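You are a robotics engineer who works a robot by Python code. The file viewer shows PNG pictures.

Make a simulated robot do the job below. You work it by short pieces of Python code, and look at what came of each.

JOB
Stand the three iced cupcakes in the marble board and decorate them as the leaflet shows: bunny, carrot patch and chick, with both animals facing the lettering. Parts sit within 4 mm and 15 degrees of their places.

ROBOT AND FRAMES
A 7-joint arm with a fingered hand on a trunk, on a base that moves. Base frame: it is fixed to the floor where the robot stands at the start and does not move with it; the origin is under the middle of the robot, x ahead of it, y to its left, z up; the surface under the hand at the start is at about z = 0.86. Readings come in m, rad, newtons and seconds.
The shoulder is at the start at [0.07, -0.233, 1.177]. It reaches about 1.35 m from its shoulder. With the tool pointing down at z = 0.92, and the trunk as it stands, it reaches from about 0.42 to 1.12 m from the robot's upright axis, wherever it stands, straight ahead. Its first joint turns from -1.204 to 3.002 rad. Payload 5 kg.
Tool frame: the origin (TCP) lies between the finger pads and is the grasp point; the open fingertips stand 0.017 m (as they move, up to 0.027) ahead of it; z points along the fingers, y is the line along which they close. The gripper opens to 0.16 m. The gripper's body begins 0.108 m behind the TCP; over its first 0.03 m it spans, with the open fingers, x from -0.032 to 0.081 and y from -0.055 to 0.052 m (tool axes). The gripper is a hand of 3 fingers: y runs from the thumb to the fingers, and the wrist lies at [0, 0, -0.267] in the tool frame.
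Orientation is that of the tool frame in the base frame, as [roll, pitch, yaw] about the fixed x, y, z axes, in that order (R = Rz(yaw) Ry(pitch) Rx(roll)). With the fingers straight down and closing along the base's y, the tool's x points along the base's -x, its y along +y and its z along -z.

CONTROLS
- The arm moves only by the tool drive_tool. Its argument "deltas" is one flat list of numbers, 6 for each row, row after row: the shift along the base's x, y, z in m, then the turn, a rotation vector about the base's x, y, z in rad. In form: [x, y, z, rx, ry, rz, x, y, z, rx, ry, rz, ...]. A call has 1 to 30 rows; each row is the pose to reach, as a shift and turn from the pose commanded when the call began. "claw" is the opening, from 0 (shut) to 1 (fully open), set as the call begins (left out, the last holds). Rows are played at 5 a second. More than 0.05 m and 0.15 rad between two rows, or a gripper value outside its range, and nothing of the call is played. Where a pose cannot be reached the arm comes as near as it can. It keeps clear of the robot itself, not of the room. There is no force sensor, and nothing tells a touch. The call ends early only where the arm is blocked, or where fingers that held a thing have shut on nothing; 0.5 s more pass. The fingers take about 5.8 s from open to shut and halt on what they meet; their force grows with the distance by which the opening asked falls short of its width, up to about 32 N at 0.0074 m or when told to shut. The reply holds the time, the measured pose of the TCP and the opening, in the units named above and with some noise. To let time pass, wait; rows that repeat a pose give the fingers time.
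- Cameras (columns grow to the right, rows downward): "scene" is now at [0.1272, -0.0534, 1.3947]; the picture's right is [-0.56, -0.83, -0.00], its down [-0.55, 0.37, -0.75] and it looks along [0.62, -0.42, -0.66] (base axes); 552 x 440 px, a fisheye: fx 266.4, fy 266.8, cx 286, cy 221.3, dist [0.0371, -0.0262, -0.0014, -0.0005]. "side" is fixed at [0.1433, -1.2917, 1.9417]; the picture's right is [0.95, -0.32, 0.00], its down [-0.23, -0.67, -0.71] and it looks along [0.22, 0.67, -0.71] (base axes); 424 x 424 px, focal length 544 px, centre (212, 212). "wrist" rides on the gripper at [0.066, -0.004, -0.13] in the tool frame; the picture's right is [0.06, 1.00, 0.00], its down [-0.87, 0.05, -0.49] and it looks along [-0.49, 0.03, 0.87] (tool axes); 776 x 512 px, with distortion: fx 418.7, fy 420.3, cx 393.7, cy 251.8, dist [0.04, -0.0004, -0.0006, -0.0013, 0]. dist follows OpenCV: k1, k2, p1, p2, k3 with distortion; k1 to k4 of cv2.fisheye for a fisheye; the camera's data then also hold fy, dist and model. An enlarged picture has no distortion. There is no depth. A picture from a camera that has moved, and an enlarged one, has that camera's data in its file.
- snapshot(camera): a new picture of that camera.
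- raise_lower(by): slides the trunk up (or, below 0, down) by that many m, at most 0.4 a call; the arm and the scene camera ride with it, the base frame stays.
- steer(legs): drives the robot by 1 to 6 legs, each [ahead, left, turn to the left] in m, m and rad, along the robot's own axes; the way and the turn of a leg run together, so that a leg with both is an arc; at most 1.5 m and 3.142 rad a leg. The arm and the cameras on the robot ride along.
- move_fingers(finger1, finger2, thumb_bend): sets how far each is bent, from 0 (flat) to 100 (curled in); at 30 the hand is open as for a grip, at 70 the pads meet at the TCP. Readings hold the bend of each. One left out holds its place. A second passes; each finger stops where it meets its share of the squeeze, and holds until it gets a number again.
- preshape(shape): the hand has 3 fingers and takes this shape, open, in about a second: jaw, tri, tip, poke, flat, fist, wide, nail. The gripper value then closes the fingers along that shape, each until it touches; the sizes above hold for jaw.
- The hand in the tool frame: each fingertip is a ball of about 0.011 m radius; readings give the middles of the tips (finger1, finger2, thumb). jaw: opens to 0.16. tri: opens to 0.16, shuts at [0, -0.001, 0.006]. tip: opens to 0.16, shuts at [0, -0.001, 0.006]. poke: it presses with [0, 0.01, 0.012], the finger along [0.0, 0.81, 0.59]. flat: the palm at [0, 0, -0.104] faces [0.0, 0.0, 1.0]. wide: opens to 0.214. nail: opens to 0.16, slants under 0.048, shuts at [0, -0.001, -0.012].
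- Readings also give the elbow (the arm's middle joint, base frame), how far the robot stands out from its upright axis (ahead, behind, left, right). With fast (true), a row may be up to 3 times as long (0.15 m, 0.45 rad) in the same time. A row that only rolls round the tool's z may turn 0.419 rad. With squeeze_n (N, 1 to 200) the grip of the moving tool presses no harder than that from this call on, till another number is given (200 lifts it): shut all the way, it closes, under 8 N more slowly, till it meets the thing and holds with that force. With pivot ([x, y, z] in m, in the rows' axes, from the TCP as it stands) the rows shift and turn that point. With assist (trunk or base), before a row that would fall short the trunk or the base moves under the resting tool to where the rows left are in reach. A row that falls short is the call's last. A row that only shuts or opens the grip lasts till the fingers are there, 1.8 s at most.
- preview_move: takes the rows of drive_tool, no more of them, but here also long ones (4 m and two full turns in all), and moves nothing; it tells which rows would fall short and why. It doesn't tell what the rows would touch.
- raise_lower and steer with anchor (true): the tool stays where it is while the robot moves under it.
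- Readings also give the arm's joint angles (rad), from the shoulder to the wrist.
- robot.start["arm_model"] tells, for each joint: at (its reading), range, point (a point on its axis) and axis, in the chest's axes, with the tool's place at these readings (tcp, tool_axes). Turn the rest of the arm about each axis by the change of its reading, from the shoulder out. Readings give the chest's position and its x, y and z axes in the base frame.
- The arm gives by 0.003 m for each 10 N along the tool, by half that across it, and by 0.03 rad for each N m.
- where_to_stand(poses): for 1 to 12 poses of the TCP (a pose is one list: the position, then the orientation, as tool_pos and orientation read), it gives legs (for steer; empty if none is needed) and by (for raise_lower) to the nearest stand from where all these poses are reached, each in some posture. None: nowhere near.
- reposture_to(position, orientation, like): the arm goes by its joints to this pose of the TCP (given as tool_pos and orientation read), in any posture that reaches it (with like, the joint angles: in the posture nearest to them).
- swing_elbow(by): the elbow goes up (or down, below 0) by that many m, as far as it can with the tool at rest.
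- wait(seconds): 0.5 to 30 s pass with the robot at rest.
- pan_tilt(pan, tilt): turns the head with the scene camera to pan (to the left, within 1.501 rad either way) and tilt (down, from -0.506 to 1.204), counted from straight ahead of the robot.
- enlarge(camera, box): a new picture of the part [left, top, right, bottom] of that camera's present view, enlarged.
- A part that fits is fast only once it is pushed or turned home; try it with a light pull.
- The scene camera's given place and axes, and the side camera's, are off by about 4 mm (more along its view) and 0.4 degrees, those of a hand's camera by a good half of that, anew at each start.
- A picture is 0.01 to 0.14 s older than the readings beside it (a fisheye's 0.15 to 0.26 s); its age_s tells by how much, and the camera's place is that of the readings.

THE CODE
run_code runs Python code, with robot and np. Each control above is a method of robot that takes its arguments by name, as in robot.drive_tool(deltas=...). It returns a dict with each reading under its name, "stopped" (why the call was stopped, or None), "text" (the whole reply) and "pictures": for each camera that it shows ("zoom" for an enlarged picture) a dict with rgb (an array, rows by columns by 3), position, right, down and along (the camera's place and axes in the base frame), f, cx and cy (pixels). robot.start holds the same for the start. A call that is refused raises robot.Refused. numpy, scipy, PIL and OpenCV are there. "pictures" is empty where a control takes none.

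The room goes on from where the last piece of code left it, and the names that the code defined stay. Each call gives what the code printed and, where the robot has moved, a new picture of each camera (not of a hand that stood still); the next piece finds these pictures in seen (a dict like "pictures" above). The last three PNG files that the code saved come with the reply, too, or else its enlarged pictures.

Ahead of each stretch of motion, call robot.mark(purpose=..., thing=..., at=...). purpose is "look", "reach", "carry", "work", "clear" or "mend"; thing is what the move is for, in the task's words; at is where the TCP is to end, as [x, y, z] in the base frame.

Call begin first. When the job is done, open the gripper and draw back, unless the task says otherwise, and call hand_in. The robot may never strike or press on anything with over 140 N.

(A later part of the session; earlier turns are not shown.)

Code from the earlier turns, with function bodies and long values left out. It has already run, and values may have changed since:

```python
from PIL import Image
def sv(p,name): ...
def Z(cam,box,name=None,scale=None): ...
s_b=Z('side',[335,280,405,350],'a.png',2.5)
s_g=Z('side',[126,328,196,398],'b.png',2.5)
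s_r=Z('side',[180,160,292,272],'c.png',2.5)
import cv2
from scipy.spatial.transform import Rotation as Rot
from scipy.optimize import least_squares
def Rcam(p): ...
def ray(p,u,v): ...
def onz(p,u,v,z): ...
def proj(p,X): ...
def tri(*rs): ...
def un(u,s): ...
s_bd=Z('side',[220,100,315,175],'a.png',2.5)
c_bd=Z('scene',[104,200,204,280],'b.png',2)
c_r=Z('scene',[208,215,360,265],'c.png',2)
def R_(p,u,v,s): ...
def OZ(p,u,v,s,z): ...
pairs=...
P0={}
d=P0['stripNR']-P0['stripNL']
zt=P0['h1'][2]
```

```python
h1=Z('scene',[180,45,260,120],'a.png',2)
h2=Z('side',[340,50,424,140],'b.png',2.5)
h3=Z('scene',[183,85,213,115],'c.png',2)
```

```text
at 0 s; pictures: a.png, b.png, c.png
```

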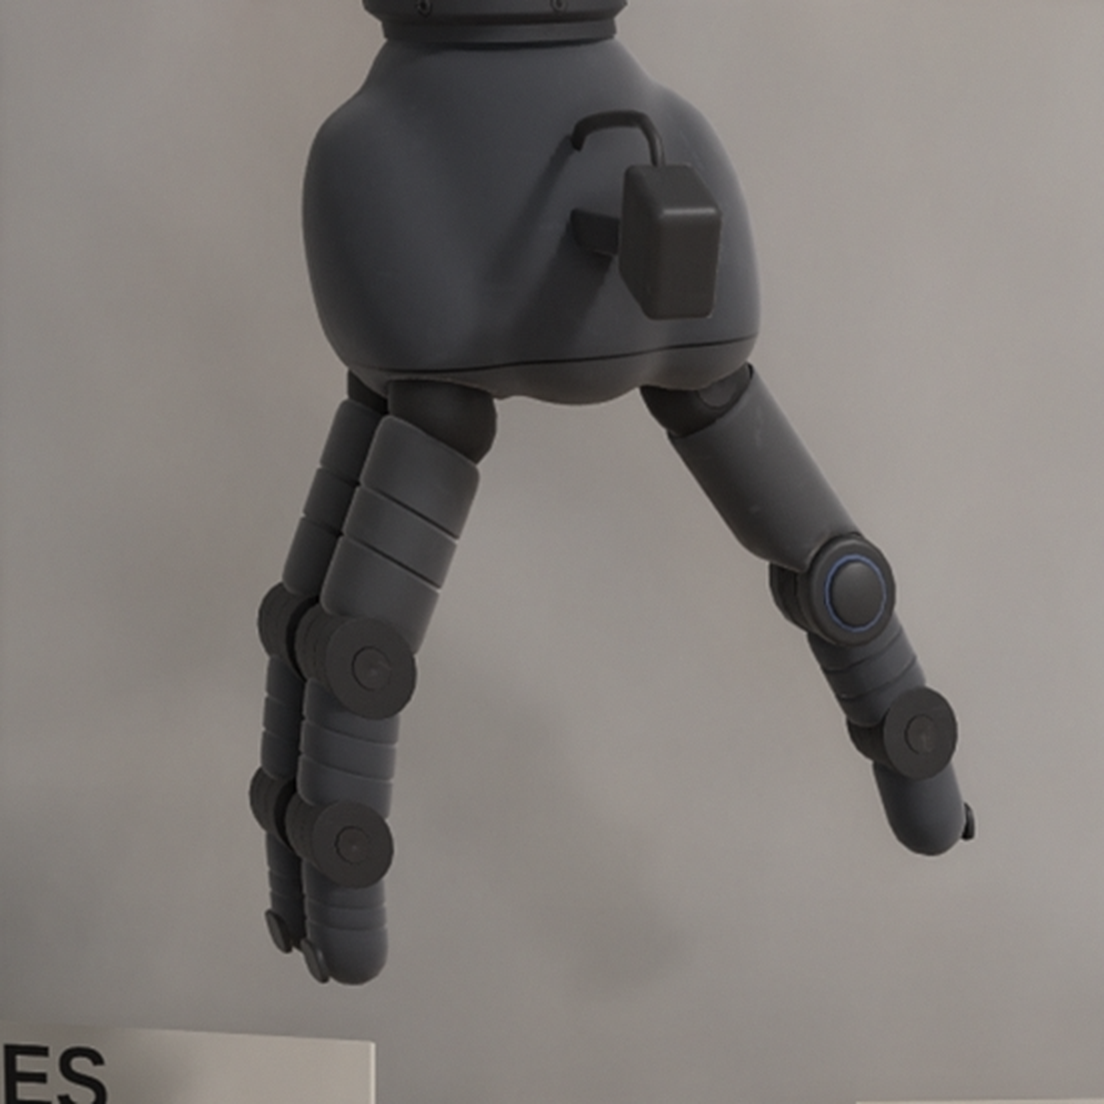

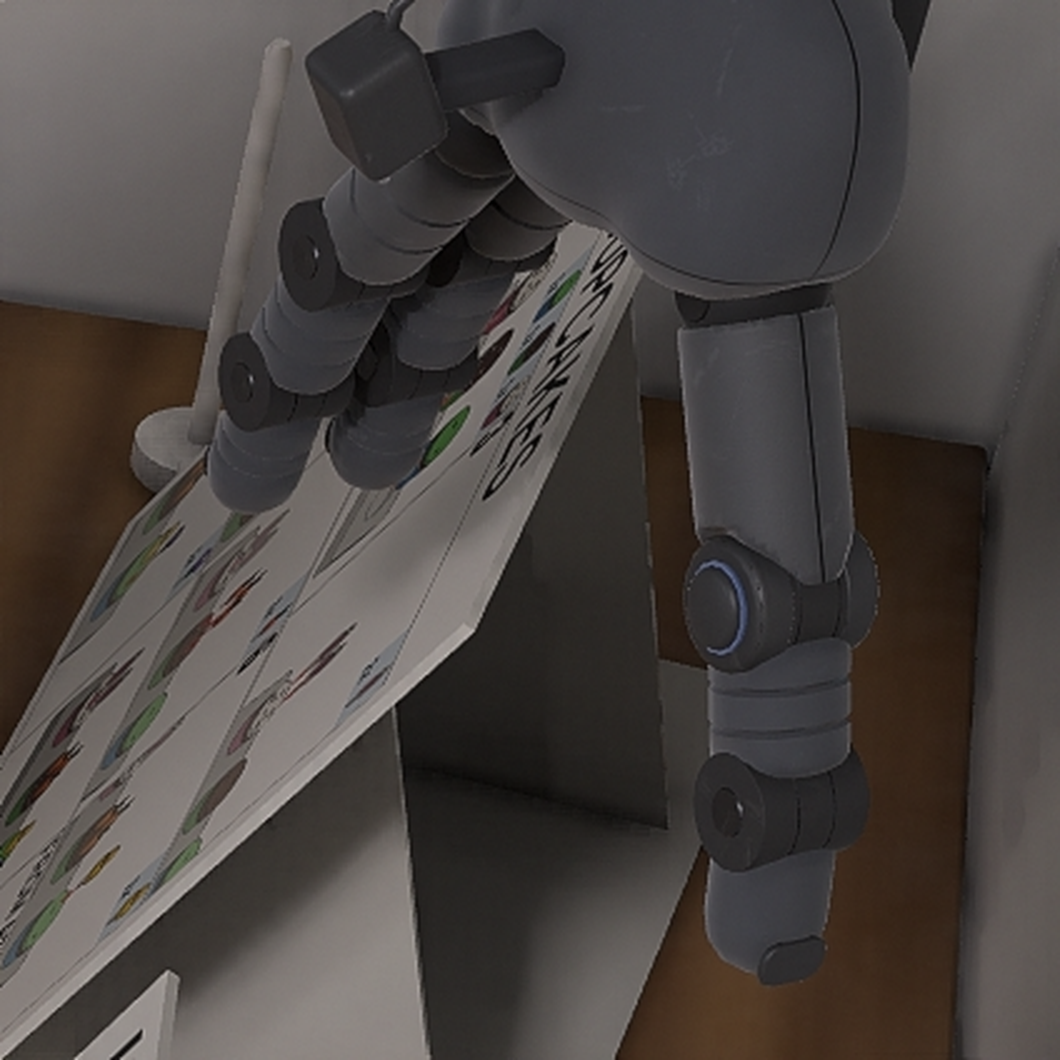

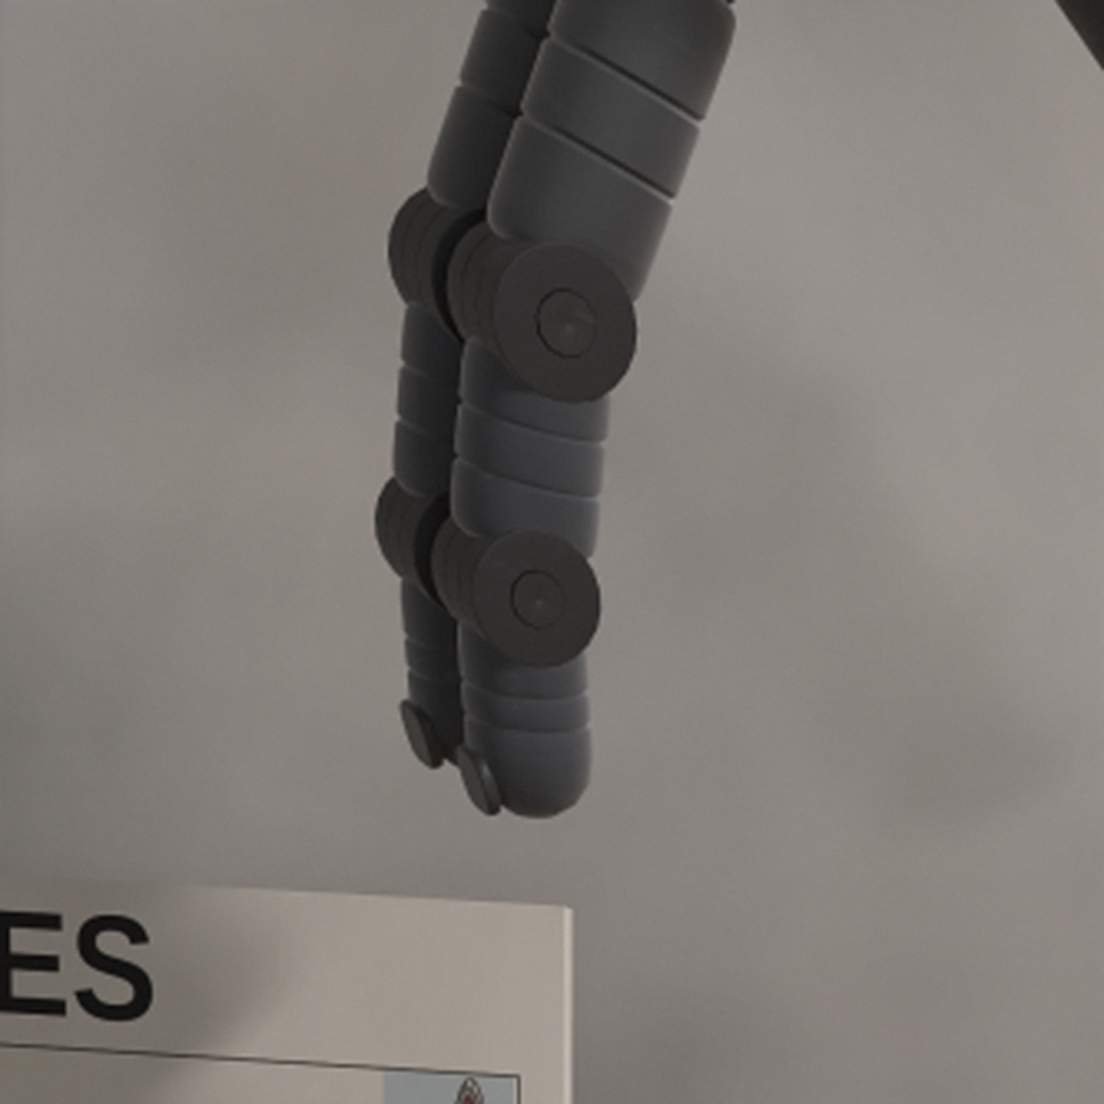

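```python
def camnow(cam):
    return robot.snapshot(camera=cam)['pictures'][cam]
def ZX(cam,X,half,name=None,scale=None,base=None):
    base=base or camnow(cam)
    u,v=proj(base,X)[0]
    H,W=base['rgb'].shape[:2]
    u=min(max(u,half),W-half); v=min(max(v,half),H-half)
    return Z(cam,[u-half,v-half,u+half,v+half],name,scale)
def rectify(p,C,ex,ey,half,res=0.0001):
    # picture of the plane through C spanned by ex (right), ey (up)
    n=int(round(2*half/res)); g=(np.arange(n)-(n-1)/2)*res
    A,B=np.meshgrid(g,-g)
    X=C+A.reshape(-1,1)*ex+B.reshape(-1,1)*ey
    uv=proj(p,X).astype(np.float32)
    return cv2.remap(p['rgb'],uv[:,0].reshape(n,n),uv[:,1].reshape(n,n),cv2.INTER_CUBIC)
def grid(im,half,res,step=0.005,gain=1.0):
    im=np.clip(im.astype(float)*gain,0,255).astype(np.uint8).copy();n=im.shape[0];ov=im.copy()
    k=int(half/step)
    for i in range(-k,k+1):
        c=int(round((n-1)/2+i*step/res)); col=(255,0,0) if i==0 else (0,255,255)
        cv2.line(ov,(c,0),(c,n),col,1);cv2.line(ov,(0,c),(n,c),col,1)
    im=cv2.addWeighted(im,0.7,ov,0.3,0)
    for i in range(-k,k+1):
        c=int(round((n-1)/2+i*step/res))
        cv2.putText(im,str(int(round(i*step*1000))),(c+1,10),0,0.35,(255,255,255),1);cv2.putText(im,str(int(round(-i*step*1000))),(0,c-1),0,0.35,(255,255,255),1)
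    return im
def facing(p,C,half,res=0.0001,gain=1.3):
    d=C-p['position'];d/=np.linalg.norm(d);ex=np.cross(d,[0,0,1]);ex/=np.linalg.norm(ex)
    return grid(rectify(p,C,ex,np.array([0,0,1.]),half,res),half,res,gain=gain)
sc0=robot.start['pictures']['scene'];sd0=robot.start['pictures']['side']
ims=[];ims2=[];PZ={}
for k in ['ear2top','nose','chickhead','flower','car2','ear1top']:
    C=P0[k].copy();C[2]=0.8857+0.02
    a=ZX('scene',C,14,base=sc0);b=ZX('side',C,16,base=sd0);PZ[k]=(a,b)
    ims.append(facing(a,C,0.03,0.00012));ims2.append(facing(b,C,0.03,0.00012))
Image.fromarray(np.vstack([np.hstack(ims[:3]),np.hstack(ims[3:])])).save('a.png')
Image.fromarray(np.vstack([np.hstack(ims2[:3]),np.hstack(ims2[3:])])).save('b.png')
```

```text
at 0 s; pictures: a.png, b.png
```

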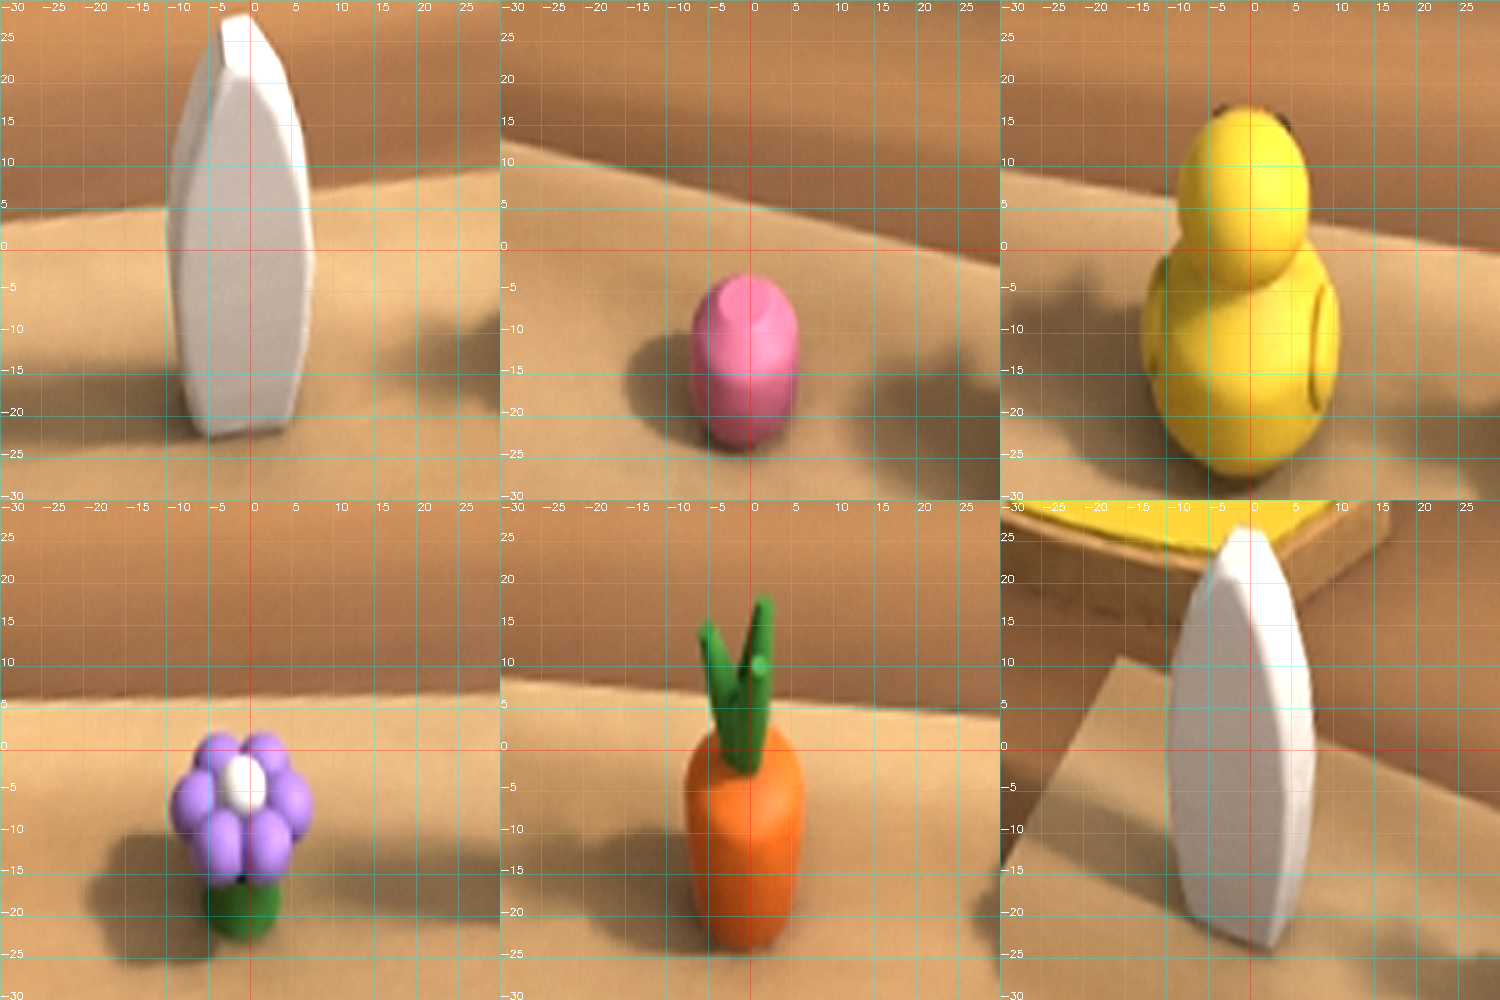

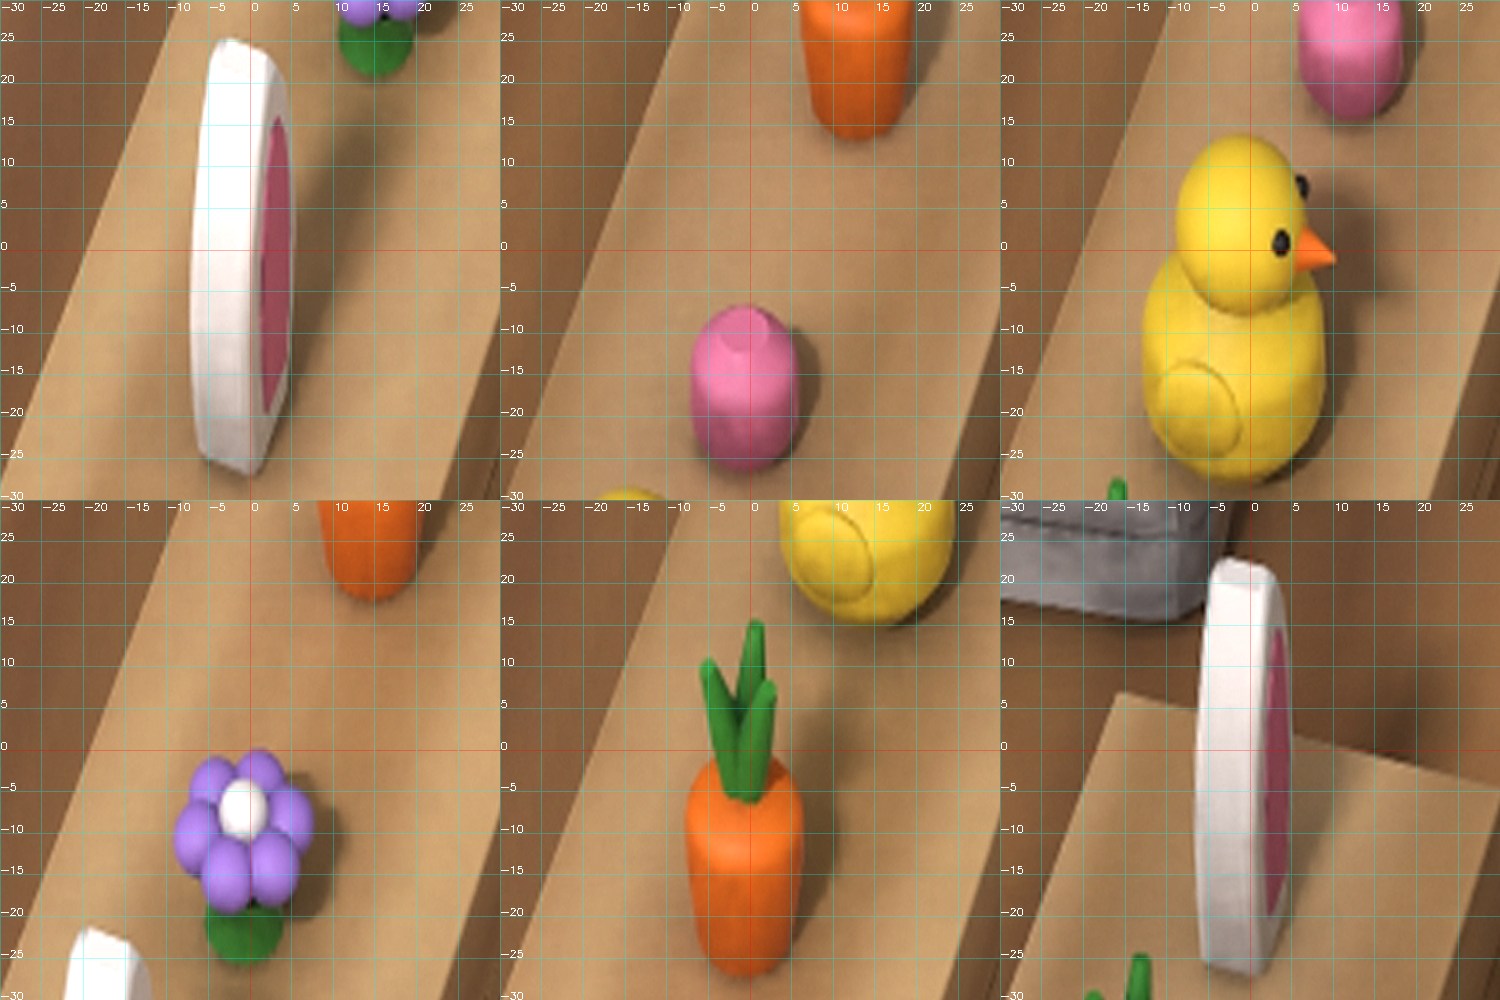

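```python
ang=np.radians(-124.7); U=np.array([np.cos(ang),np.sin(ang),0]); Wv=np.array([-U[1],U[0],0]); Zv=np.array([0,0,1.])
def uw(X): return np.array([X@U,X@Wv,X[2]])
def xyz(u,w,z): return u*U+w*Wv+z*Zv
print(U,Wv)
for k,X in P0.items(): print(k,uw(X))
def T2(su,sv_,cu,cv_):
    X,e=tri(ray(sd0,un(su,2.5),un(sv_,2.5)),ray(sc0,cu,cv_));return uw(X),round(e[0]*2000,1)
print('L2 topleft',T2(869,335,241,120)); print('L2 topright',T2(834,648,379,118)); print('L2 botright',T2(630,790,380,219))
print('L1 botright',T2(773,407,193,210))
X,e=tri(R_(h2,472,628,2.5),R_(h1,374,1043,2));print('L1 topright',uw(X),e)
print('L1 topleft',T2(895,135,103,122))
for nm,(u,v) in dict(tabNL=(648,162),tabFL=(1046,220),tabF=(995,1055),tabN=(240,1055),tray1=(640,826),tray2=(892,900),L2back=(831,835),ring=(335,995),cap=(438,1055),purp=(535,885),pink=(535,745)).items():
    print(nm,uw(OZ(sd0,u,v,2.5,0.865)))
print('bunny',uw(np.array([0.7095,-0.7288,0.9])),'green',uw(np.array([0.2285,-0.6979,0.9])),'nozzle',uw(np.array([0.7752,-0.6604,0.86])))
print('tool',uw(np.array(robot.start['tool_pos'])))
for k,Xb in dict(b=[0.7095,-0.7288,0.9],g=[0.2285,-0.6979,0.9]).items(): print(k,proj(sc0,np.array(Xb)))
c_x=Z('scene',[360,150,430,220],'a.png',2)
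c_y=Z('scene',[30,90,130,290],'b.png',2)
```

```text
[-0.5693 -0.8221  0.    ] [ 0.8221 -0.5693  0.    ]
pockL [-0.4828  0.5854  0.882 ]
pockM [-0.3973  0.5852  0.8826]
pockR [-0.3122  0.5854  0.8829]
h1 [-0.4728  0.7188  0.9014]
h2 [-0.4482  0.7123  0.9017]
h3 [-0.455   0.7366  0.9017]
dot1 [-0.3111  0.7199  0.8721]
dot2 [-0.2977  0.7218  0.8723]
dot3 [-0.2301  0.7163  0.8728]
stripNL [-0.2297  0.6234  0.8845]
stripFL [-0.2243  0.672   0.8845]
stripNR [0.147  0.5817 0.8862]
stripFR [0.1526 0.6303 0.8869]
stripNRb [0.1467 0.5809 0.8672]
ear1top [-0.1984  0.6449  0.9288]
ear2top [0.0758 0.6142 0.9307]
nose [-0.1074  0.6344  0.891 ]
chickhead [-0.0615  0.6307  0.9106]
flower [0.03   0.6192 0.9003]
car1 [-0.1534  0.6394  0.8949]
car2 [-0.016   0.6241  0.8956]
car3 [0.1213 0.609  0.8963]
L2 topleft (array([-0.1601,  0.8737,  1.1288]), np.float64(9.1))
L2 topright (array([0.2549, 0.8943, 1.1351]), np.float64(18.0))
L2 botright (array([0.26  , 0.7407, 0.8733]), np.float64(1.3))
L1 botright (array([-0.3336,  0.7823,  0.8715]), np.float64(2.1))
L1 topright [-0.313   0.9266  1.1271] [np.float64(0.002547974830429595), np.float64(0.002547974830429094)]
L1 topleft (array([-0.5973,  0.8554,  1.1494]), np.float64(74.7))
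tabNL [-0.8673  0.5061  0.865 ]
tabFL [-0.8685  1.0955  0.865 ]
tabF [0.4195 1.0814 0.865 ]
tabN [0.5889 0.4955 0.865 ]
tray1 [0.2895 0.758  0.865 ]
tray2 [0.3018 0.9879 0.865 ]
L2back [0.2504 0.9279 0.865 ]
ring [0.52   0.5501 0.865 ]
cap [0.5445 0.6492 0.865 ]
purp [0.3748 0.682  0.865 ]
pink [0.229  0.6402 0.865 ]
bunny [0.1953 0.9982 0.9   ] green [0.4437 0.5852 0.9   ] nozzle [0.1016 1.0133 0.86  ]
tool [-0.2288  0.9335  1.1754]
b [[346.8532 168.5337]]
g [[452.8574 247.9271]]
at 0 s; pictures: a.png, b.png
```

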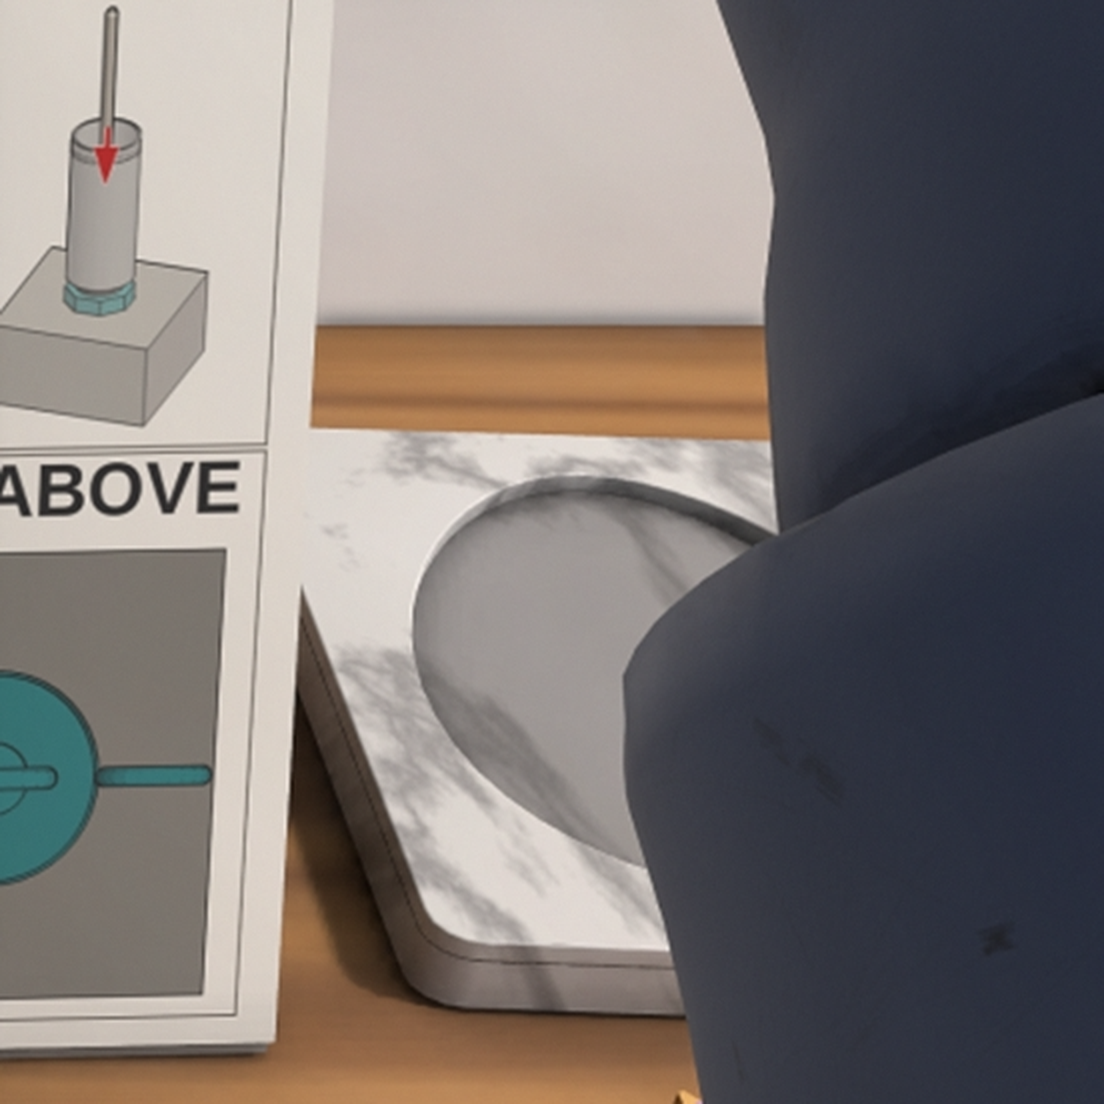

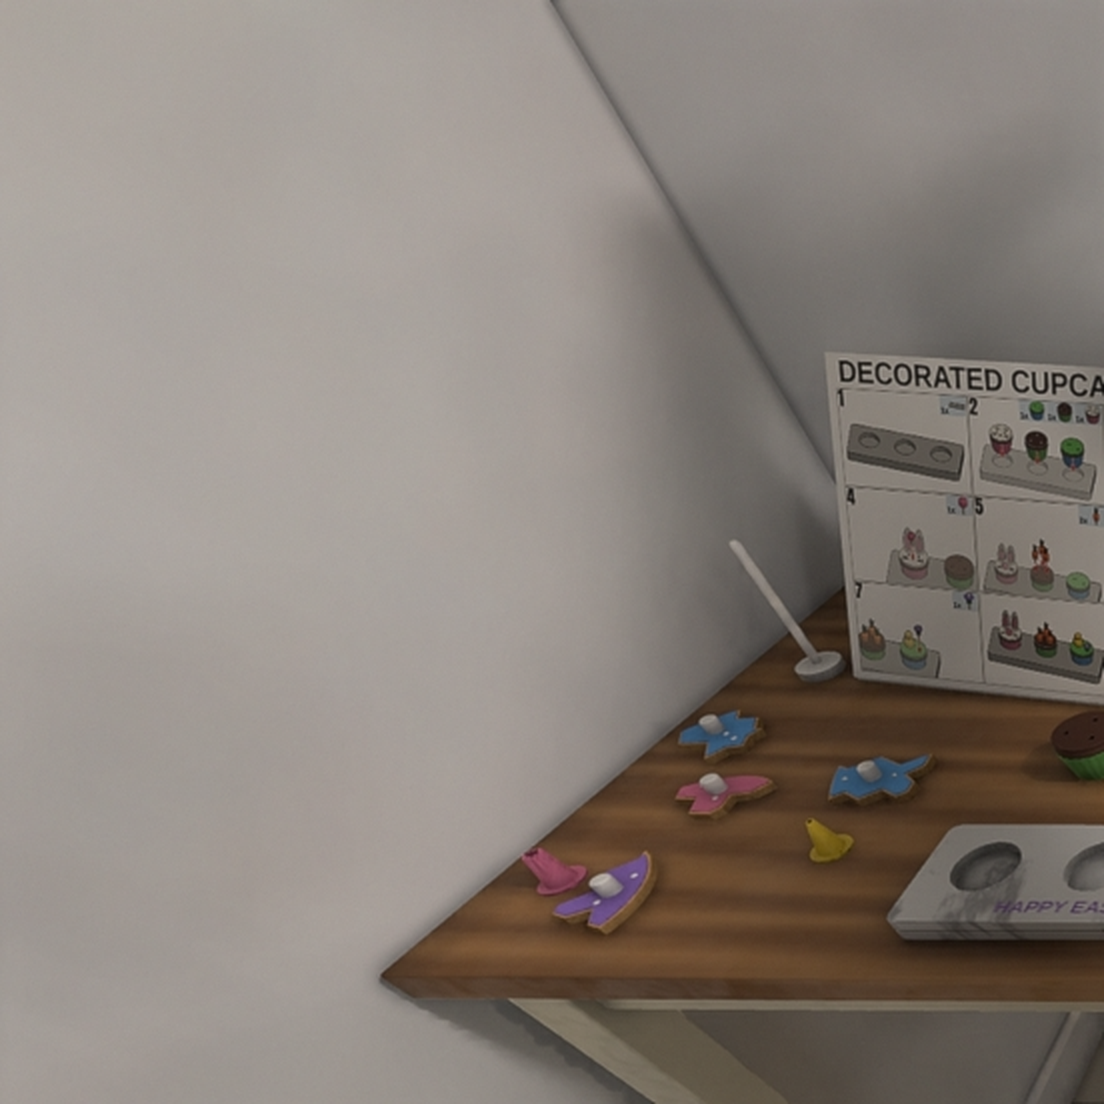

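```python
am=robot.start['arm_model']
q0=np.array(am['at']);QR=np.array(am['range']);JP=np.array(am['point']);JA=np.array(am['axis']);JA/=np.linalg.norm(JA,axis=1)[:,None]
T0=np.array(am['tcp']);TA=np.array(am['tool_axes']).T
last=robot.start
def fk(q,rd=None):
    rd=rd or last
    R=np.array(rd['chest axes']).T;t=np.array(rd['chest position']);pts=[]
    for i in range(7):
        pts.append(R@JP[i]+t)
        Ri=Rot.from_rotvec(JA[i]*(q[i]-q0[i])).as_matrix()
        t=t+R@(JP[i]-Ri@JP[i]);R=R@Ri
    return R@T0+t,R@TA,np.array(pts)
print(fk(q0))
def Rpsi(psi):
    a=np.radians(psi);x=np.array([np.cos(a),np.sin(a),0]);z=np.array([0,0,-1.]);return np.c_[x,np.cross(z,x),z]
def ik(X,R,qi,ez=None):
    def f(q):
        p,Rq,pts=fk(q)
        r=[*(p-X)*10,*Rot.from_matrix(R@Rq.T).as_rotvec()*2,*(q-qi)*0.003]
        if ez is not None: r.append((pts[3][2]-ez)*0.2)
        return r
    s=least_squares(f,np.clip(qi,QR[:,0]+1e-4,QR[:,1]-1e-4),bounds=(QR[:,0],QR[:,1]))
    return s.x,np.linalg.norm(s.fun[:6])
for nm,X,psi in [('bunny hi',xyz(0.195,0.998,1.2),160),('bunny',xyz(0.195,0.998,0.9),160),('green',xyz(0.444,0.585,0.9),160),('pockL',xyz(-0.483,0.585,0.91),235),('pockR',xyz(-0.312,0.585,0.91),235),('brown',xyz(-0.459,0.722,0.9),220),('ear1',xyz(-0.198,0.645,0.91),160),('car3',xyz(0.121,0.609,0.9),160)]:
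    for ez in [1.0,1.4,1.9]:
        q,e=ik(X,Rpsi(psi),q0,ez);p,Rq,pts=fk(q)
        print(nm,np.round(q,2),round(e,4),'elb',np.round(uw(pts[3]),2),'J5',np.round(uw(pts[4]),3),'psi mid',round(psi+np.degrees(q[6])))
for i in range(3):
    r=robot.snapshot(camera='wrist');print(r.keys(),r['pictures']['wrist']['position'],r['pictures']['wrist']['along'])
```

```text
(array([ 0.8921, -0.3382,  1.1822]), array([[-1.    ,  0.0001,  0.0036],
       [ 0.    ,  1.    , -0.0029],
       [-0.0036, -0.0029, -1.    ]]), array([[ 0.0696, -0.1452,  1.1778],
       [ 0.0696, -0.2331,  1.1777],
       [ 0.1797, -0.3029,  1.2844],
       [ 0.4635, -0.4423,  1.5211],
       [ 0.8573, -0.2801,  1.5156],
       [ 0.8911, -0.3375,  1.4489],
       [ 0.8913, -0.3376,  1.3939]]))
bunny hi [ 2.72  1.04 -2.57  1.41 -1.47  0.44  0.53] 0.5943 elb [0.46 0.58 1.44] J5 [0.2   0.914 1.524] psi mid 190
bunny hi [ 2.72  1.04 -2.57  1.41 -1.47  0.44  0.53] 0.5943 elb [0.46 0.58 1.44] J5 [0.2   0.914 1.524] psi mid 190
bunny hi [ 2.72  1.04 -2.57  1.41 -1.47  0.44  0.53] 0.5943 elb [0.46 0.58 1.44] J5 [0.2   0.914 1.524] psi mid 190
bunny [ 2.17  1.18 -2.26  1.44 -1.47  0.23  0.54] 0.0023 elb [0.45 0.65 1.29] J5 [0.18  0.982 1.258] psi mid 191
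bunny [ 2.34  1.11 -2.57  1.47 -1.32  0.34  0.59] 0.0002 elb [0.43 0.65 1.34] J5 [0.174 0.974 1.256] psi mid 194
bunny [ 2.34  1.11 -2.57  1.47 -1.32  0.34  0.59] 0.002 elb [0.43 0.65 1.34] J5 [0.174 0.974 1.256] psi mid 194
green [ 1.2   2.18 -1.21  2.32 -1.47  0.19  0.53] 0.0027 elb [0.7  0.24 1.3 ] J5 [0.432 0.572 1.259] psi mid 191
green [ 0.89  2.26 -1.13  2.33 -1.2   0.22  0.55] 0.0 elb [0.67 0.25 1.4 ] J5 [0.43  0.57  1.259] psi mid 191
green [ 0.09  2.57 -1.13  2.34 -0.34  0.29  0.64] 0.0002 elb [0.44 0.36 1.63] J5 [0.427 0.564 1.257] psi mid 197
pockL [ 1.81  0.25 -1.72  1.64 -1.47  0.22  0.42] 0.0025 elb [-0.07  0.69  1.3 ] J5 [-0.474  0.566  1.269] psi mid 259
pockL [ 2.01  0.2  -2.01  1.68 -1.18  0.39  0.5 ] 0.0 elb [-0.08  0.65  1.4 ] J5 [-0.466  0.553  1.264] psi mid 264
pockL [ 2.34 -0.07 -2.57  1.75 -0.44  0.61  0.81] 0.0015 elb [-0.14  0.5   1.55] J5 [-0.444  0.547  1.254] psi mid 281
pockR [ 1.84  0.54 -1.71  2.02 -1.47  0.2   0.52] 0.0026 elb [0.09 0.73 1.3 ] J5 [-0.302  0.569  1.269] psi mid 265
pockR [ 2.05  0.49 -2.    2.04 -1.21  0.29  0.55] 0.0 elb [0.08 0.7  1.4 ] J5 [-0.298  0.562  1.267] psi mid 267
pockR [ 2.42  0.19 -2.57  2.08 -0.56  0.43  0.71] 0.0013 elb [0.   0.56 1.57] J5 [-0.287  0.555  1.263] psi mid 276
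brown [ 1.8   0.33 -1.78  1.43 -1.47  0.23  0.4 ] 0.0023 elb [-0.03  0.71  1.29] J5 [-0.456  0.701  1.258] psi mid 243
brown [ 2.02  0.24 -2.17  1.5  -1.12  0.47  0.53] 0.0 elb [-0.05  0.67  1.4 ] J5 [-0.448  0.681  1.251] psi mid 250
brown [ 2.22  0.08 -2.57  1.56 -0.64  0.65  0.77] 0.0017 elb [-0.1   0.59  1.49] J5 [-0.431  0.672  1.242] psi mid 264
ear1 [ 1.89  0.77 -1.78  2.11 -1.47  0.2   1.68] 0.0027 elb [0.22 0.73 1.3 ] J5 [-0.191  0.627  1.269] psi mid 256
ear1 [ 2.13  0.7  -2.11  2.13 -1.21  0.27  1.71] 0.0 elb [0.21 0.7  1.4 ] J5 [-0.188  0.622  1.268] psi mid 258
ear1 [ 2.42  0.48 -2.57  2.15 -0.77  0.36  1.79] 0.0016 elb [0.14 0.62 1.54] J5 [-0.183  0.615  1.265] psi mid 263
car3 [ 2.67  1.34 -2.57  2.49 -1.47  0.2   1.39] 0.0224 elb [0.54 0.58 1.3 ] J5 [0.119 0.591 1.259] psi mid 240
car3 [ 2.67  1.34 -2.57  2.49 -1.47  0.2   1.39] 0.0223 elb [0.54 0.58 1.3 ] J5 [0.119 0.59  1.259] psi mid 240
car3 [ 2.67  1.34 -2.57  2.49 -1.47  0.2   1.39] 0.0229 elb [0.54 0.58 1.3 ] J5 [0.118 0.59  1.259] psi mid 240
dict_keys(['stopped', 'text', 'taken', 'pictures']) [ 0.8324 -0.3474  1.3054] [ 0.4904  0.0305 -0.871 ]
dict_keys(['stopped', 'text', 'taken', 'pictures']) [ 0.8324 -0.3474  1.3054] [ 0.4904  0.0305 -0.871 ]
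dict_keys(['stopped', 'text', 'taken', 'pictures']) [ 0.8324 -0.3474  1.3054] [ 0.4904  0.0305 -0.871 ]
at 0 s; pictures: none, as the robot has not moved
```

```python
def margin(X,R,h,qi=q0):
    X=X-np.array([0,0,h]);mid=QR.mean(1);hw=(QR[:,1]-QR[:,0])/2
    def f(q):
        p,Rq,pts=fk(q,robot.start)
        return [*(p-X)*30,*Rot.from_matrix(R@Rq.T).as_rotvec()*10,*(0.1*np.exp(-3*(hw-np.abs(q-mid))))]
    s=least_squares(f,np.clip(qi,QR[:,0]+1e-4,QR[:,1]-1e-4),bounds=(QR[:,0],QR[:,1]))
    return s.x,np.linalg.norm(s.fun[:6]),(hw-np.abs(s.x-mid)).min()
for h in [0.1,0.2,0.3]:
    print('h',h)
    for nm,X,psi in [('bunny hi',xyz(0.195,0.998,1.21),160),('over',xyz(0.1,0.8,1.21),180),('bunny',xyz(0.195,0.998,0.9),160),('green',xyz(0.444,0.585,0.9),160),('pockL',xyz(-0.483,0.585,0.91),235),('pockR',xyz(-0.312,0.585,0.91),235),('ear1',xyz(-0.198,0.645,0.91),160),('ear2',xyz(0.076,0.614,0.91),160),('car3 hi',xyz(0.121,0.609,1.0),160)]:
        q,e,m=margin(X,Rpsi(psi),h);p,Rq,pts=fk(q)
        print('  ',nm,np.round(q,2),round(e,3),'m',round(m,2),'elb',np.round(uw(pts[3])+[0,0,h],2),'J5',np.round(uw(pts[4])+[0,0,h],3),'psi mid',round(psi+np.degrees(q[6])))
```

```text
h 0.1
   bunny hi [ 2.57  1.03 -2.57  1.4  -1.47  0.44  0.53] 1.413 m 0.0 elb [0.43 0.62 1.52] J5 [0.168 0.954 1.539] psi mid 190
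   over [ 2.77  1.03 -2.57  1.95 -1.47  0.5   0.66] 0.925 m 0.0 elb [0.46 0.57 1.55] J5 [0.073 0.751 1.548] psi mid 218
   bunny [ 2.02  1.19 -2.26  1.44 -1.32  0.19  0.57] 0.001 m 0.15 elb [0.45 0.66 1.36] J5 [0.183 0.985 1.259] psi mid 193
   green [ 0.67  2.2  -1.27  2.31 -0.9   0.06  0.56] 0.001 m 0.21 elb [0.64 0.31 1.52] J5 [0.44  0.581 1.261] psi mid 192
   pockL [ 1.94  0.16 -2.13  1.68 -1.04  0.31  0.54] 0.0 m 0.42 elb [-0.1   0.66  1.46] J5 [-0.469  0.56   1.267] psi mid 266
   pockR [ 1.98  0.44 -2.15  2.03 -1.06  0.17  0.57] 0.0 m 0.4 elb [0.05 0.71 1.47] J5 [-0.304  0.572  1.27 ] psi mid 268
   ear1 [ 2.    0.68 -2.18  2.11 -1.12  0.12  1.71] 0.0 m 0.34 elb [0.18 0.73 1.45] J5 [-0.194  0.635  1.27 ] psi mid 258
   ear2 [ 2.16  1.28 -2.29  2.44 -1.36 -0.01  1.44] 0.002 m 0.08 elb [0.49 0.63 1.36] J5 [0.076 0.615 1.271] psi mid 243
   car3 hi [ 2.67  1.34 -2.57  2.49 -1.47  0.2   1.39] 0.071 m 0.0 elb [0.54 0.58 1.4 ] J5 [0.12  0.591 1.359] psi mid 240
h 0.2
   bunny hi [ 2.47  1.06 -2.57  1.42 -1.47  0.41  0.52] 0.027 m 0.0 elb [0.43 0.63 1.59] J5 [0.168 0.971 1.563] psi mid 190
   over [ 2.66  1.13 -2.55  1.99 -1.47  0.38  0.67] 0.004 m 0.0 elb [0.48 0.6  1.59] J5 [0.09  0.767 1.564] psi mid 218
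   bunny [ 1.77  1.19 -2.14  1.4  -1.2   0.14  0.56] 0.001 m 0.26 elb [0.44 0.68 1.41] J5 [0.186 0.989 1.26 ] psi mid 192
   green [ 0.57  2.07 -1.39  2.24 -0.73 -0.08  0.53] 0.001 m 0.27 elb [0.64 0.38 1.58] J5 [0.449 0.59  1.261] psi mid 191
   pockL [ 1.77  0.16 -2.12  1.62 -1.05  0.18  0.49] 0.0 m 0.42 elb [-0.12  0.68  1.47] J5 [-0.475  0.57   1.27 ] psi mid 263
   pockR [ 1.8   0.44 -2.14  1.97 -1.06  0.02  0.52] 0.0 m 0.41 elb [0.03 0.73 1.48] J5 [-0.311  0.584  1.271] psi mid 265
   ear1 [ 1.81  0.68 -2.16  2.05 -1.1  -0.03  1.66] 0.0 m 0.36 elb [0.17 0.75 1.46] J5 [-0.199  0.648  1.271] psi mid 255
   ear2 [ 1.82  1.28 -2.18  2.36 -1.26 -0.2   1.38] 0.002 m 0.15 elb [0.48 0.65 1.4 ] J5 [0.075 0.633 1.269] psi mid 239
   car3 hi [ 2.16  1.41 -2.27  2.45 -1.43 -0.03  1.35] 0.003 m 0.04 elb [0.54 0.59 1.42] J5 [0.121 0.612 1.361] psi mid 238
h 0.3
   bunny hi [ 2.26  1.15 -2.39  1.45 -1.42  0.28  0.55] 0.002 m 0.04 elb [0.44 0.65 1.62] J5 [0.177 0.979 1.567] psi mid 192
   over [ 2.4   1.23 -2.4   2.02 -1.44  0.21  0.69] 0.002 m 0.03 elb [0.49 0.62 1.62] J5 [0.095 0.781 1.569] psi mid 220
   bunny [ 1.53  1.15 -2.03  1.31 -1.09  0.11  0.54] 0.0 m 0.38 elb [0.42 0.69 1.45] J5 [0.188 0.991 1.26 ] psi mid 191
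   green [ 0.4   1.91 -1.42  2.14 -0.55 -0.17  0.51] 0.0 m 0.37 elb [0.63 0.45 1.62] J5 [0.456 0.596 1.26 ] psi mid 189
   pockL [ 1.61  0.15 -2.1   1.52 -1.05  0.06  0.42] 0.0 m 0.42 elb [-0.12  0.68  1.48] J5 [-0.481  0.58   1.271] psi mid 259
   pockR [ 1.62  0.43 -2.12  1.88 -1.05 -0.11  0.44] 0.0 m 0.41 elb [0.02 0.74 1.48] J5 [-0.316  0.594  1.27 ] psi mid 260
   ear1 [ 1.61  0.68 -2.11  1.96 -1.07 -0.16  1.58] 0.0 m 0.39 elb [0.16 0.75 1.48] J5 [-0.202  0.659  1.27 ] psi mid 251
   ear2 [ 1.5   1.25 -2.05  2.25 -1.14 -0.35  1.28] 0.001 m 0.27 elb [0.46 0.66 1.45] J5 [0.077 0.647 1.265] psi mid 233
   car3 hi [ 1.77  1.4  -2.13  2.37 -1.29 -0.24  1.28] 0.002 m 0.14 elb [0.53 0.61 1.48] J5 [0.122 0.631 1.358] psi mid 233
at 0 s; pictures: none, as the robot has not moved
```

```python
PIC={}
wr0=robot.start['pictures']['wrist']
P0['brown']=(P0['h1']+P0['h2']+P0['h3'])/3
for k in ['pockL','pockM','pockR','brown','car1','car3']:
    PIC['sc0',k]=ZX('scene',P0[k],18,base=sc0);PIC['sd0',k]=ZX('side',P0[k],20,base=sd0)
for k in PZ: PIC['sc0',k],PIC['sd0',k]=PZ[k]
PIC['wr0','brown']=Z('wrist',[690,15,776,101],'b.png')
print(PIC['sc0','pockL']['f'],PIC['sd0','pockL']['f'],PIC['wr0','brown']['f'],PIC['wr0','brown']['rgb'].shape)
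# rectify the plan view by its panel's frame
src=np.array([[224,311],[845,367],[845,797],[239,732]],np.float32);src=(src+0.5)/2-0.5
A=np.array([-0.3336,0.7823,0.8715]);B=np.array([-0.313,0.9266,1.1271])
H=cv2.getPerspectiveTransform(src,np.array([[0,0],[1300,0],[1300,880],[0,880]],np.float32))
pl=cv2.warpPerspective(Z('scene',[152,175,197,215])['rgb'],H,(1300,880),flags=cv2.INTER_CUBIC)
Image.fromarray(np.clip(pl*1.6,0,255).astype(np.uint8)).save('a.png')
def top(p,C,half=0.032,res=0.000125,gain=1.3): return grid(rectify(p,C,U,Wv,half,res),half,res,gain=gain)
P0['bunny']=np.array([0.7095,-0.7288,0.9025]);P0['green']=np.array([0.2285,-0.6979,0.9025])
Image.fromarray(np.vstack([np.hstack([top(s_b,P0['bunny'],gain=1),top(s_g,P0['green'],gain=1),top(PIC['sd0','brown'],P0['brown'],gain=2)]),np.hstack([top(PIC['sd0','pockL'],P0['pockL']),top(PIC['sc0','pockL'],P0['pockL']),top(PIC['sc0','brown'],P0['brown'],gain=2)])])).save('c.png')
```

```text
2059.2 5764.6 2560.3 (513, 776, 3)
at 0 s; pictures: b.png, a.png, c.png
```

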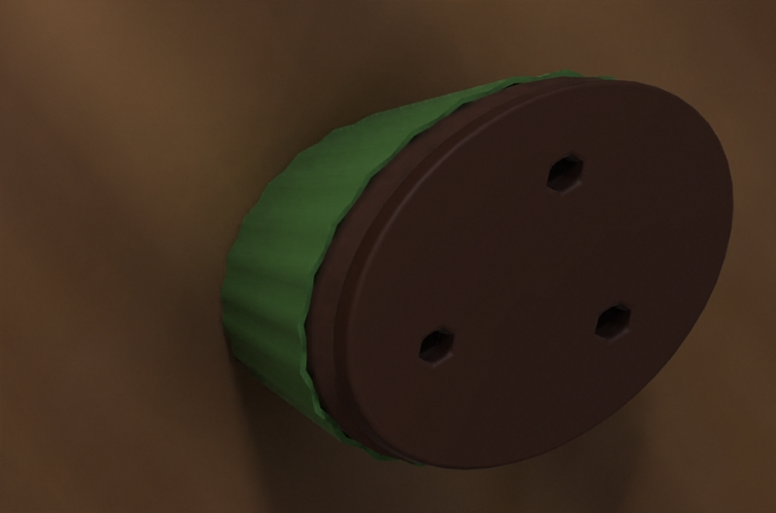

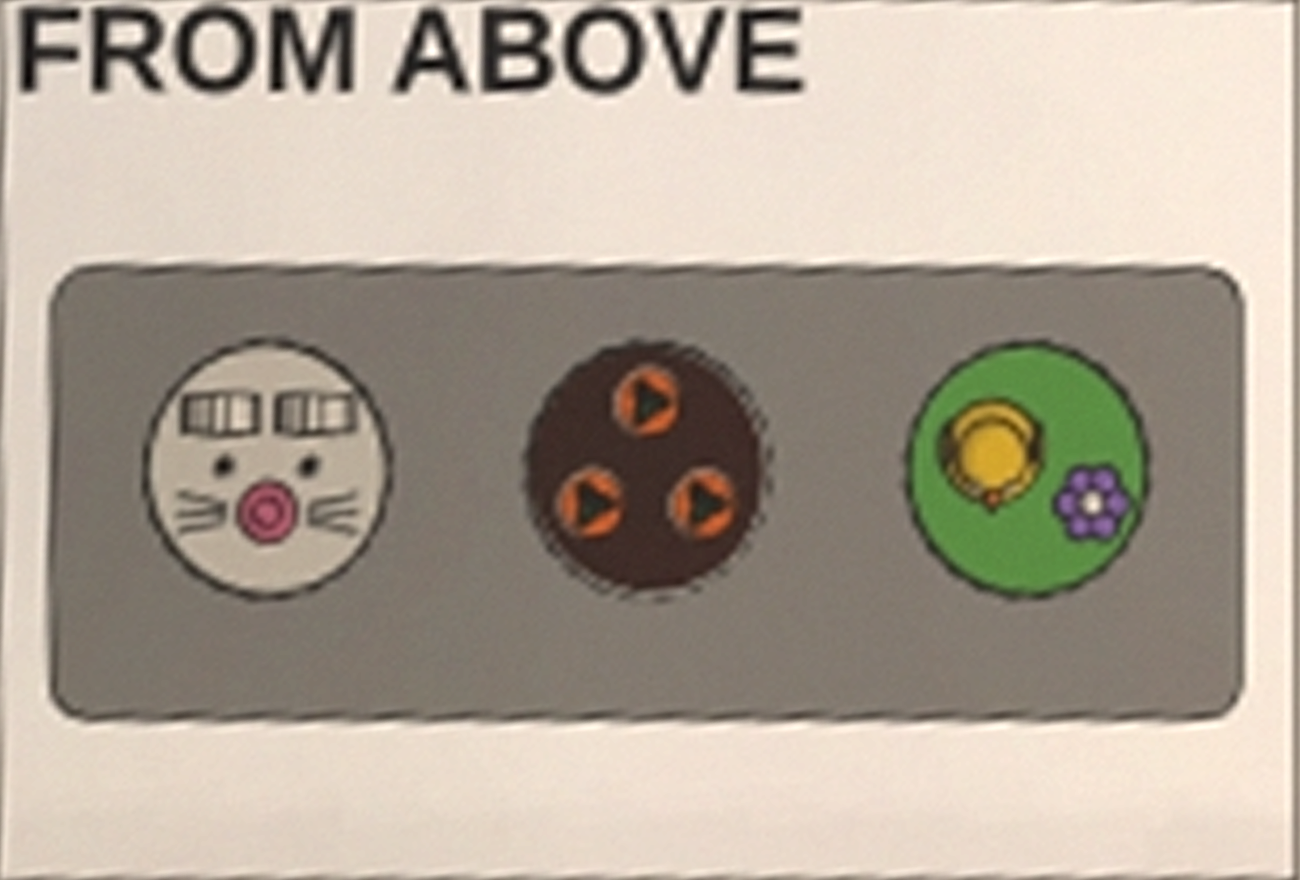

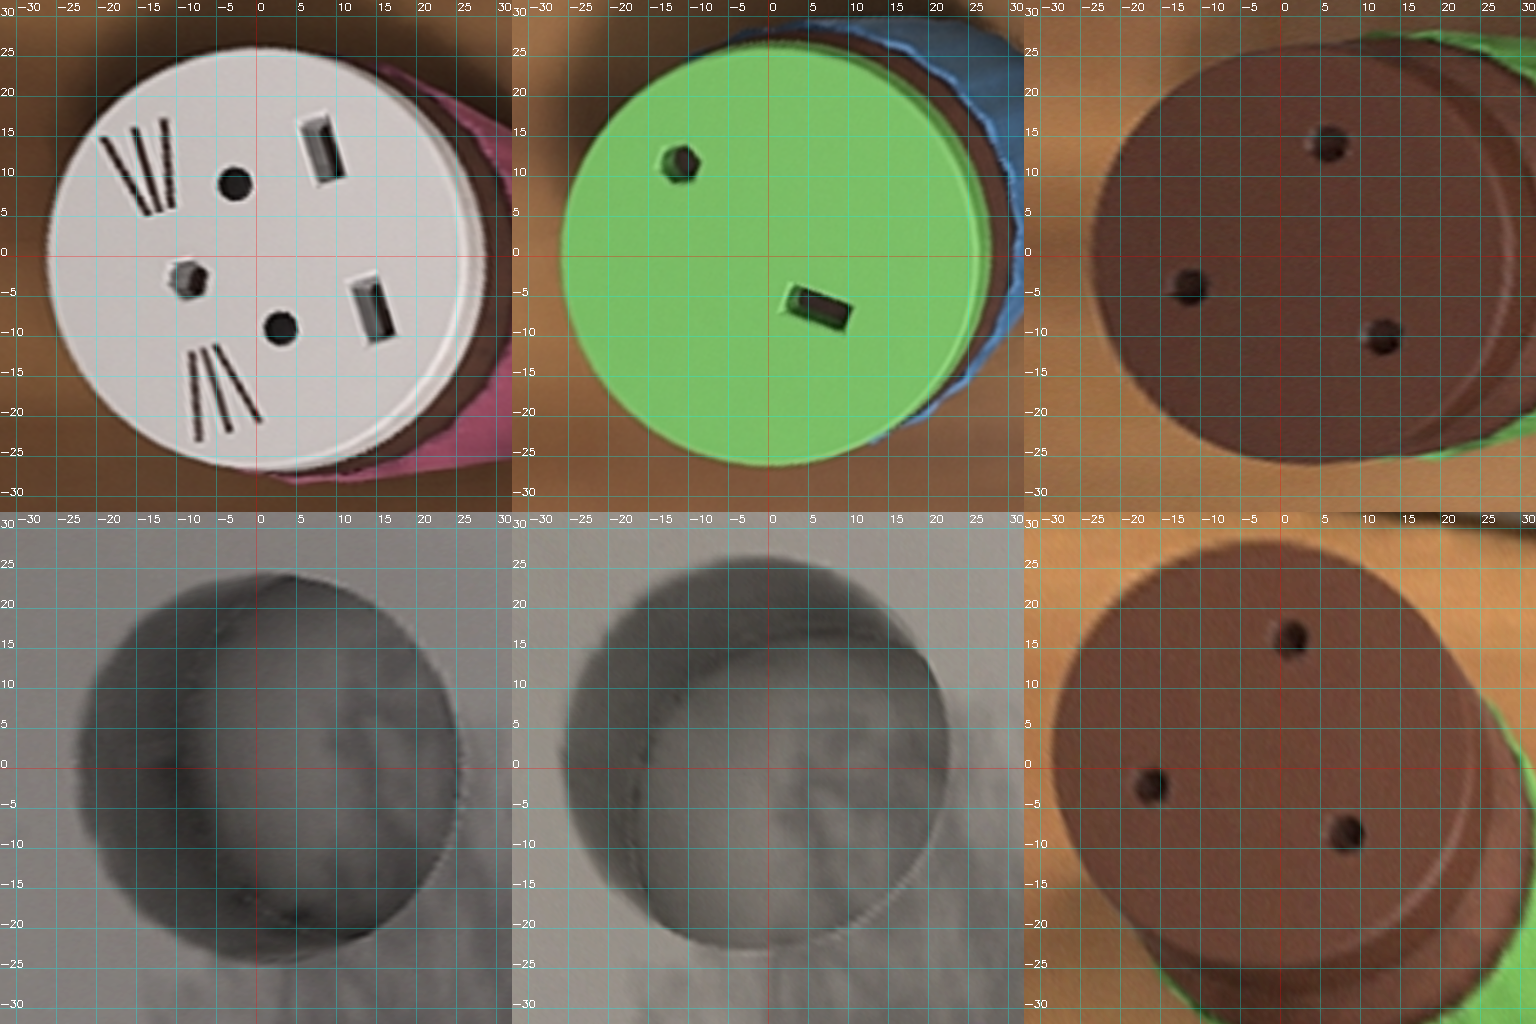

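```python
LOG=[]
def Rof(r): return Rot.from_euler('xyz',r['orientation']).as_matrix()
def psi_of(R): return np.degrees(np.arctan2(R[1,0],R[0,0]))%360
def show(r):
    global last
    last=r;LOG.append({k:v for k,v in r.items() if k!='pictures'})
    R=Rof(r)
    print('t',r['t'],'stop',r['stopped'],'uw',uw(np.array(r['tool_pos'])),'psi %.2f'%psi_of(R),'z',uw(R[:,2]),'w',r['grip_width'],'bend',r['bend'])
    print('  tips',r['fingertips'],'q',r['joint angles'],'elb',np.round(uw(np.array(r['elbow'])),2),'chest',r['chest position'])
    return r
robot.mark(purpose='reach',thing='bunny cupcake',at=[0.7095,-0.7288,0.90])
r=show(robot.raise_lower(by=0.28,anchor=True));print(r['text'])
```

```text
t 4.7 stop None uw [-0.2295  0.9332  1.1737] psi 180.03 z [-0.0024 -0.0029 -1.    ] w 0.1601 bend [30.0, 30.0, 30.0]
  tips [[0.0148, 0.0899, 0.007], [-0.0155, 0.0907, 0.0072], [-0.0003, -0.0917, 0.0051]] q [2.063, 0.571, -2.318, 1.435, -1.164, 0.463, 0.806] elb [0.13 0.71 1.67] chest [0.0072, -0.0062, 1.4559]
t: 4.7
tool_pos: [0.8979, -0.3426, 1.1737]
orientation: [3.138, -0.001, -3.141]
grip_width: 0.1601
shape: jaw
bend: [30.0, 30.0, 30.0]
fingertips: [[0.0148, 0.0899, 0.007], [-0.0155, 0.0907, 0.0072], [-0.0003, -0.0917, 0.0051]]
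joint angles: [2.063, 0.571, -2.318, 1.435, -1.164, 0.463, 0.806]
elbow: [0.5114, -0.5129, 1.6668]
trunk travel left (down, up): [-0.847, 0.093]
robot x, y, heading: [0.0019, 0.0017, -0.003]
stands out: [0.961, 0.28, 0.28, 0.622]
chest position: [0.0072, -0.0062, 1.4559]
chest axes: [[1.0, 0.0, -0.0052], [0.0, 1.0, 0.0041], [0.0052, -0.0041, 1.0]]
head pan, tilt: [-0.6, 0.716]
at 5 s; pictures: scene, wrist, side
```

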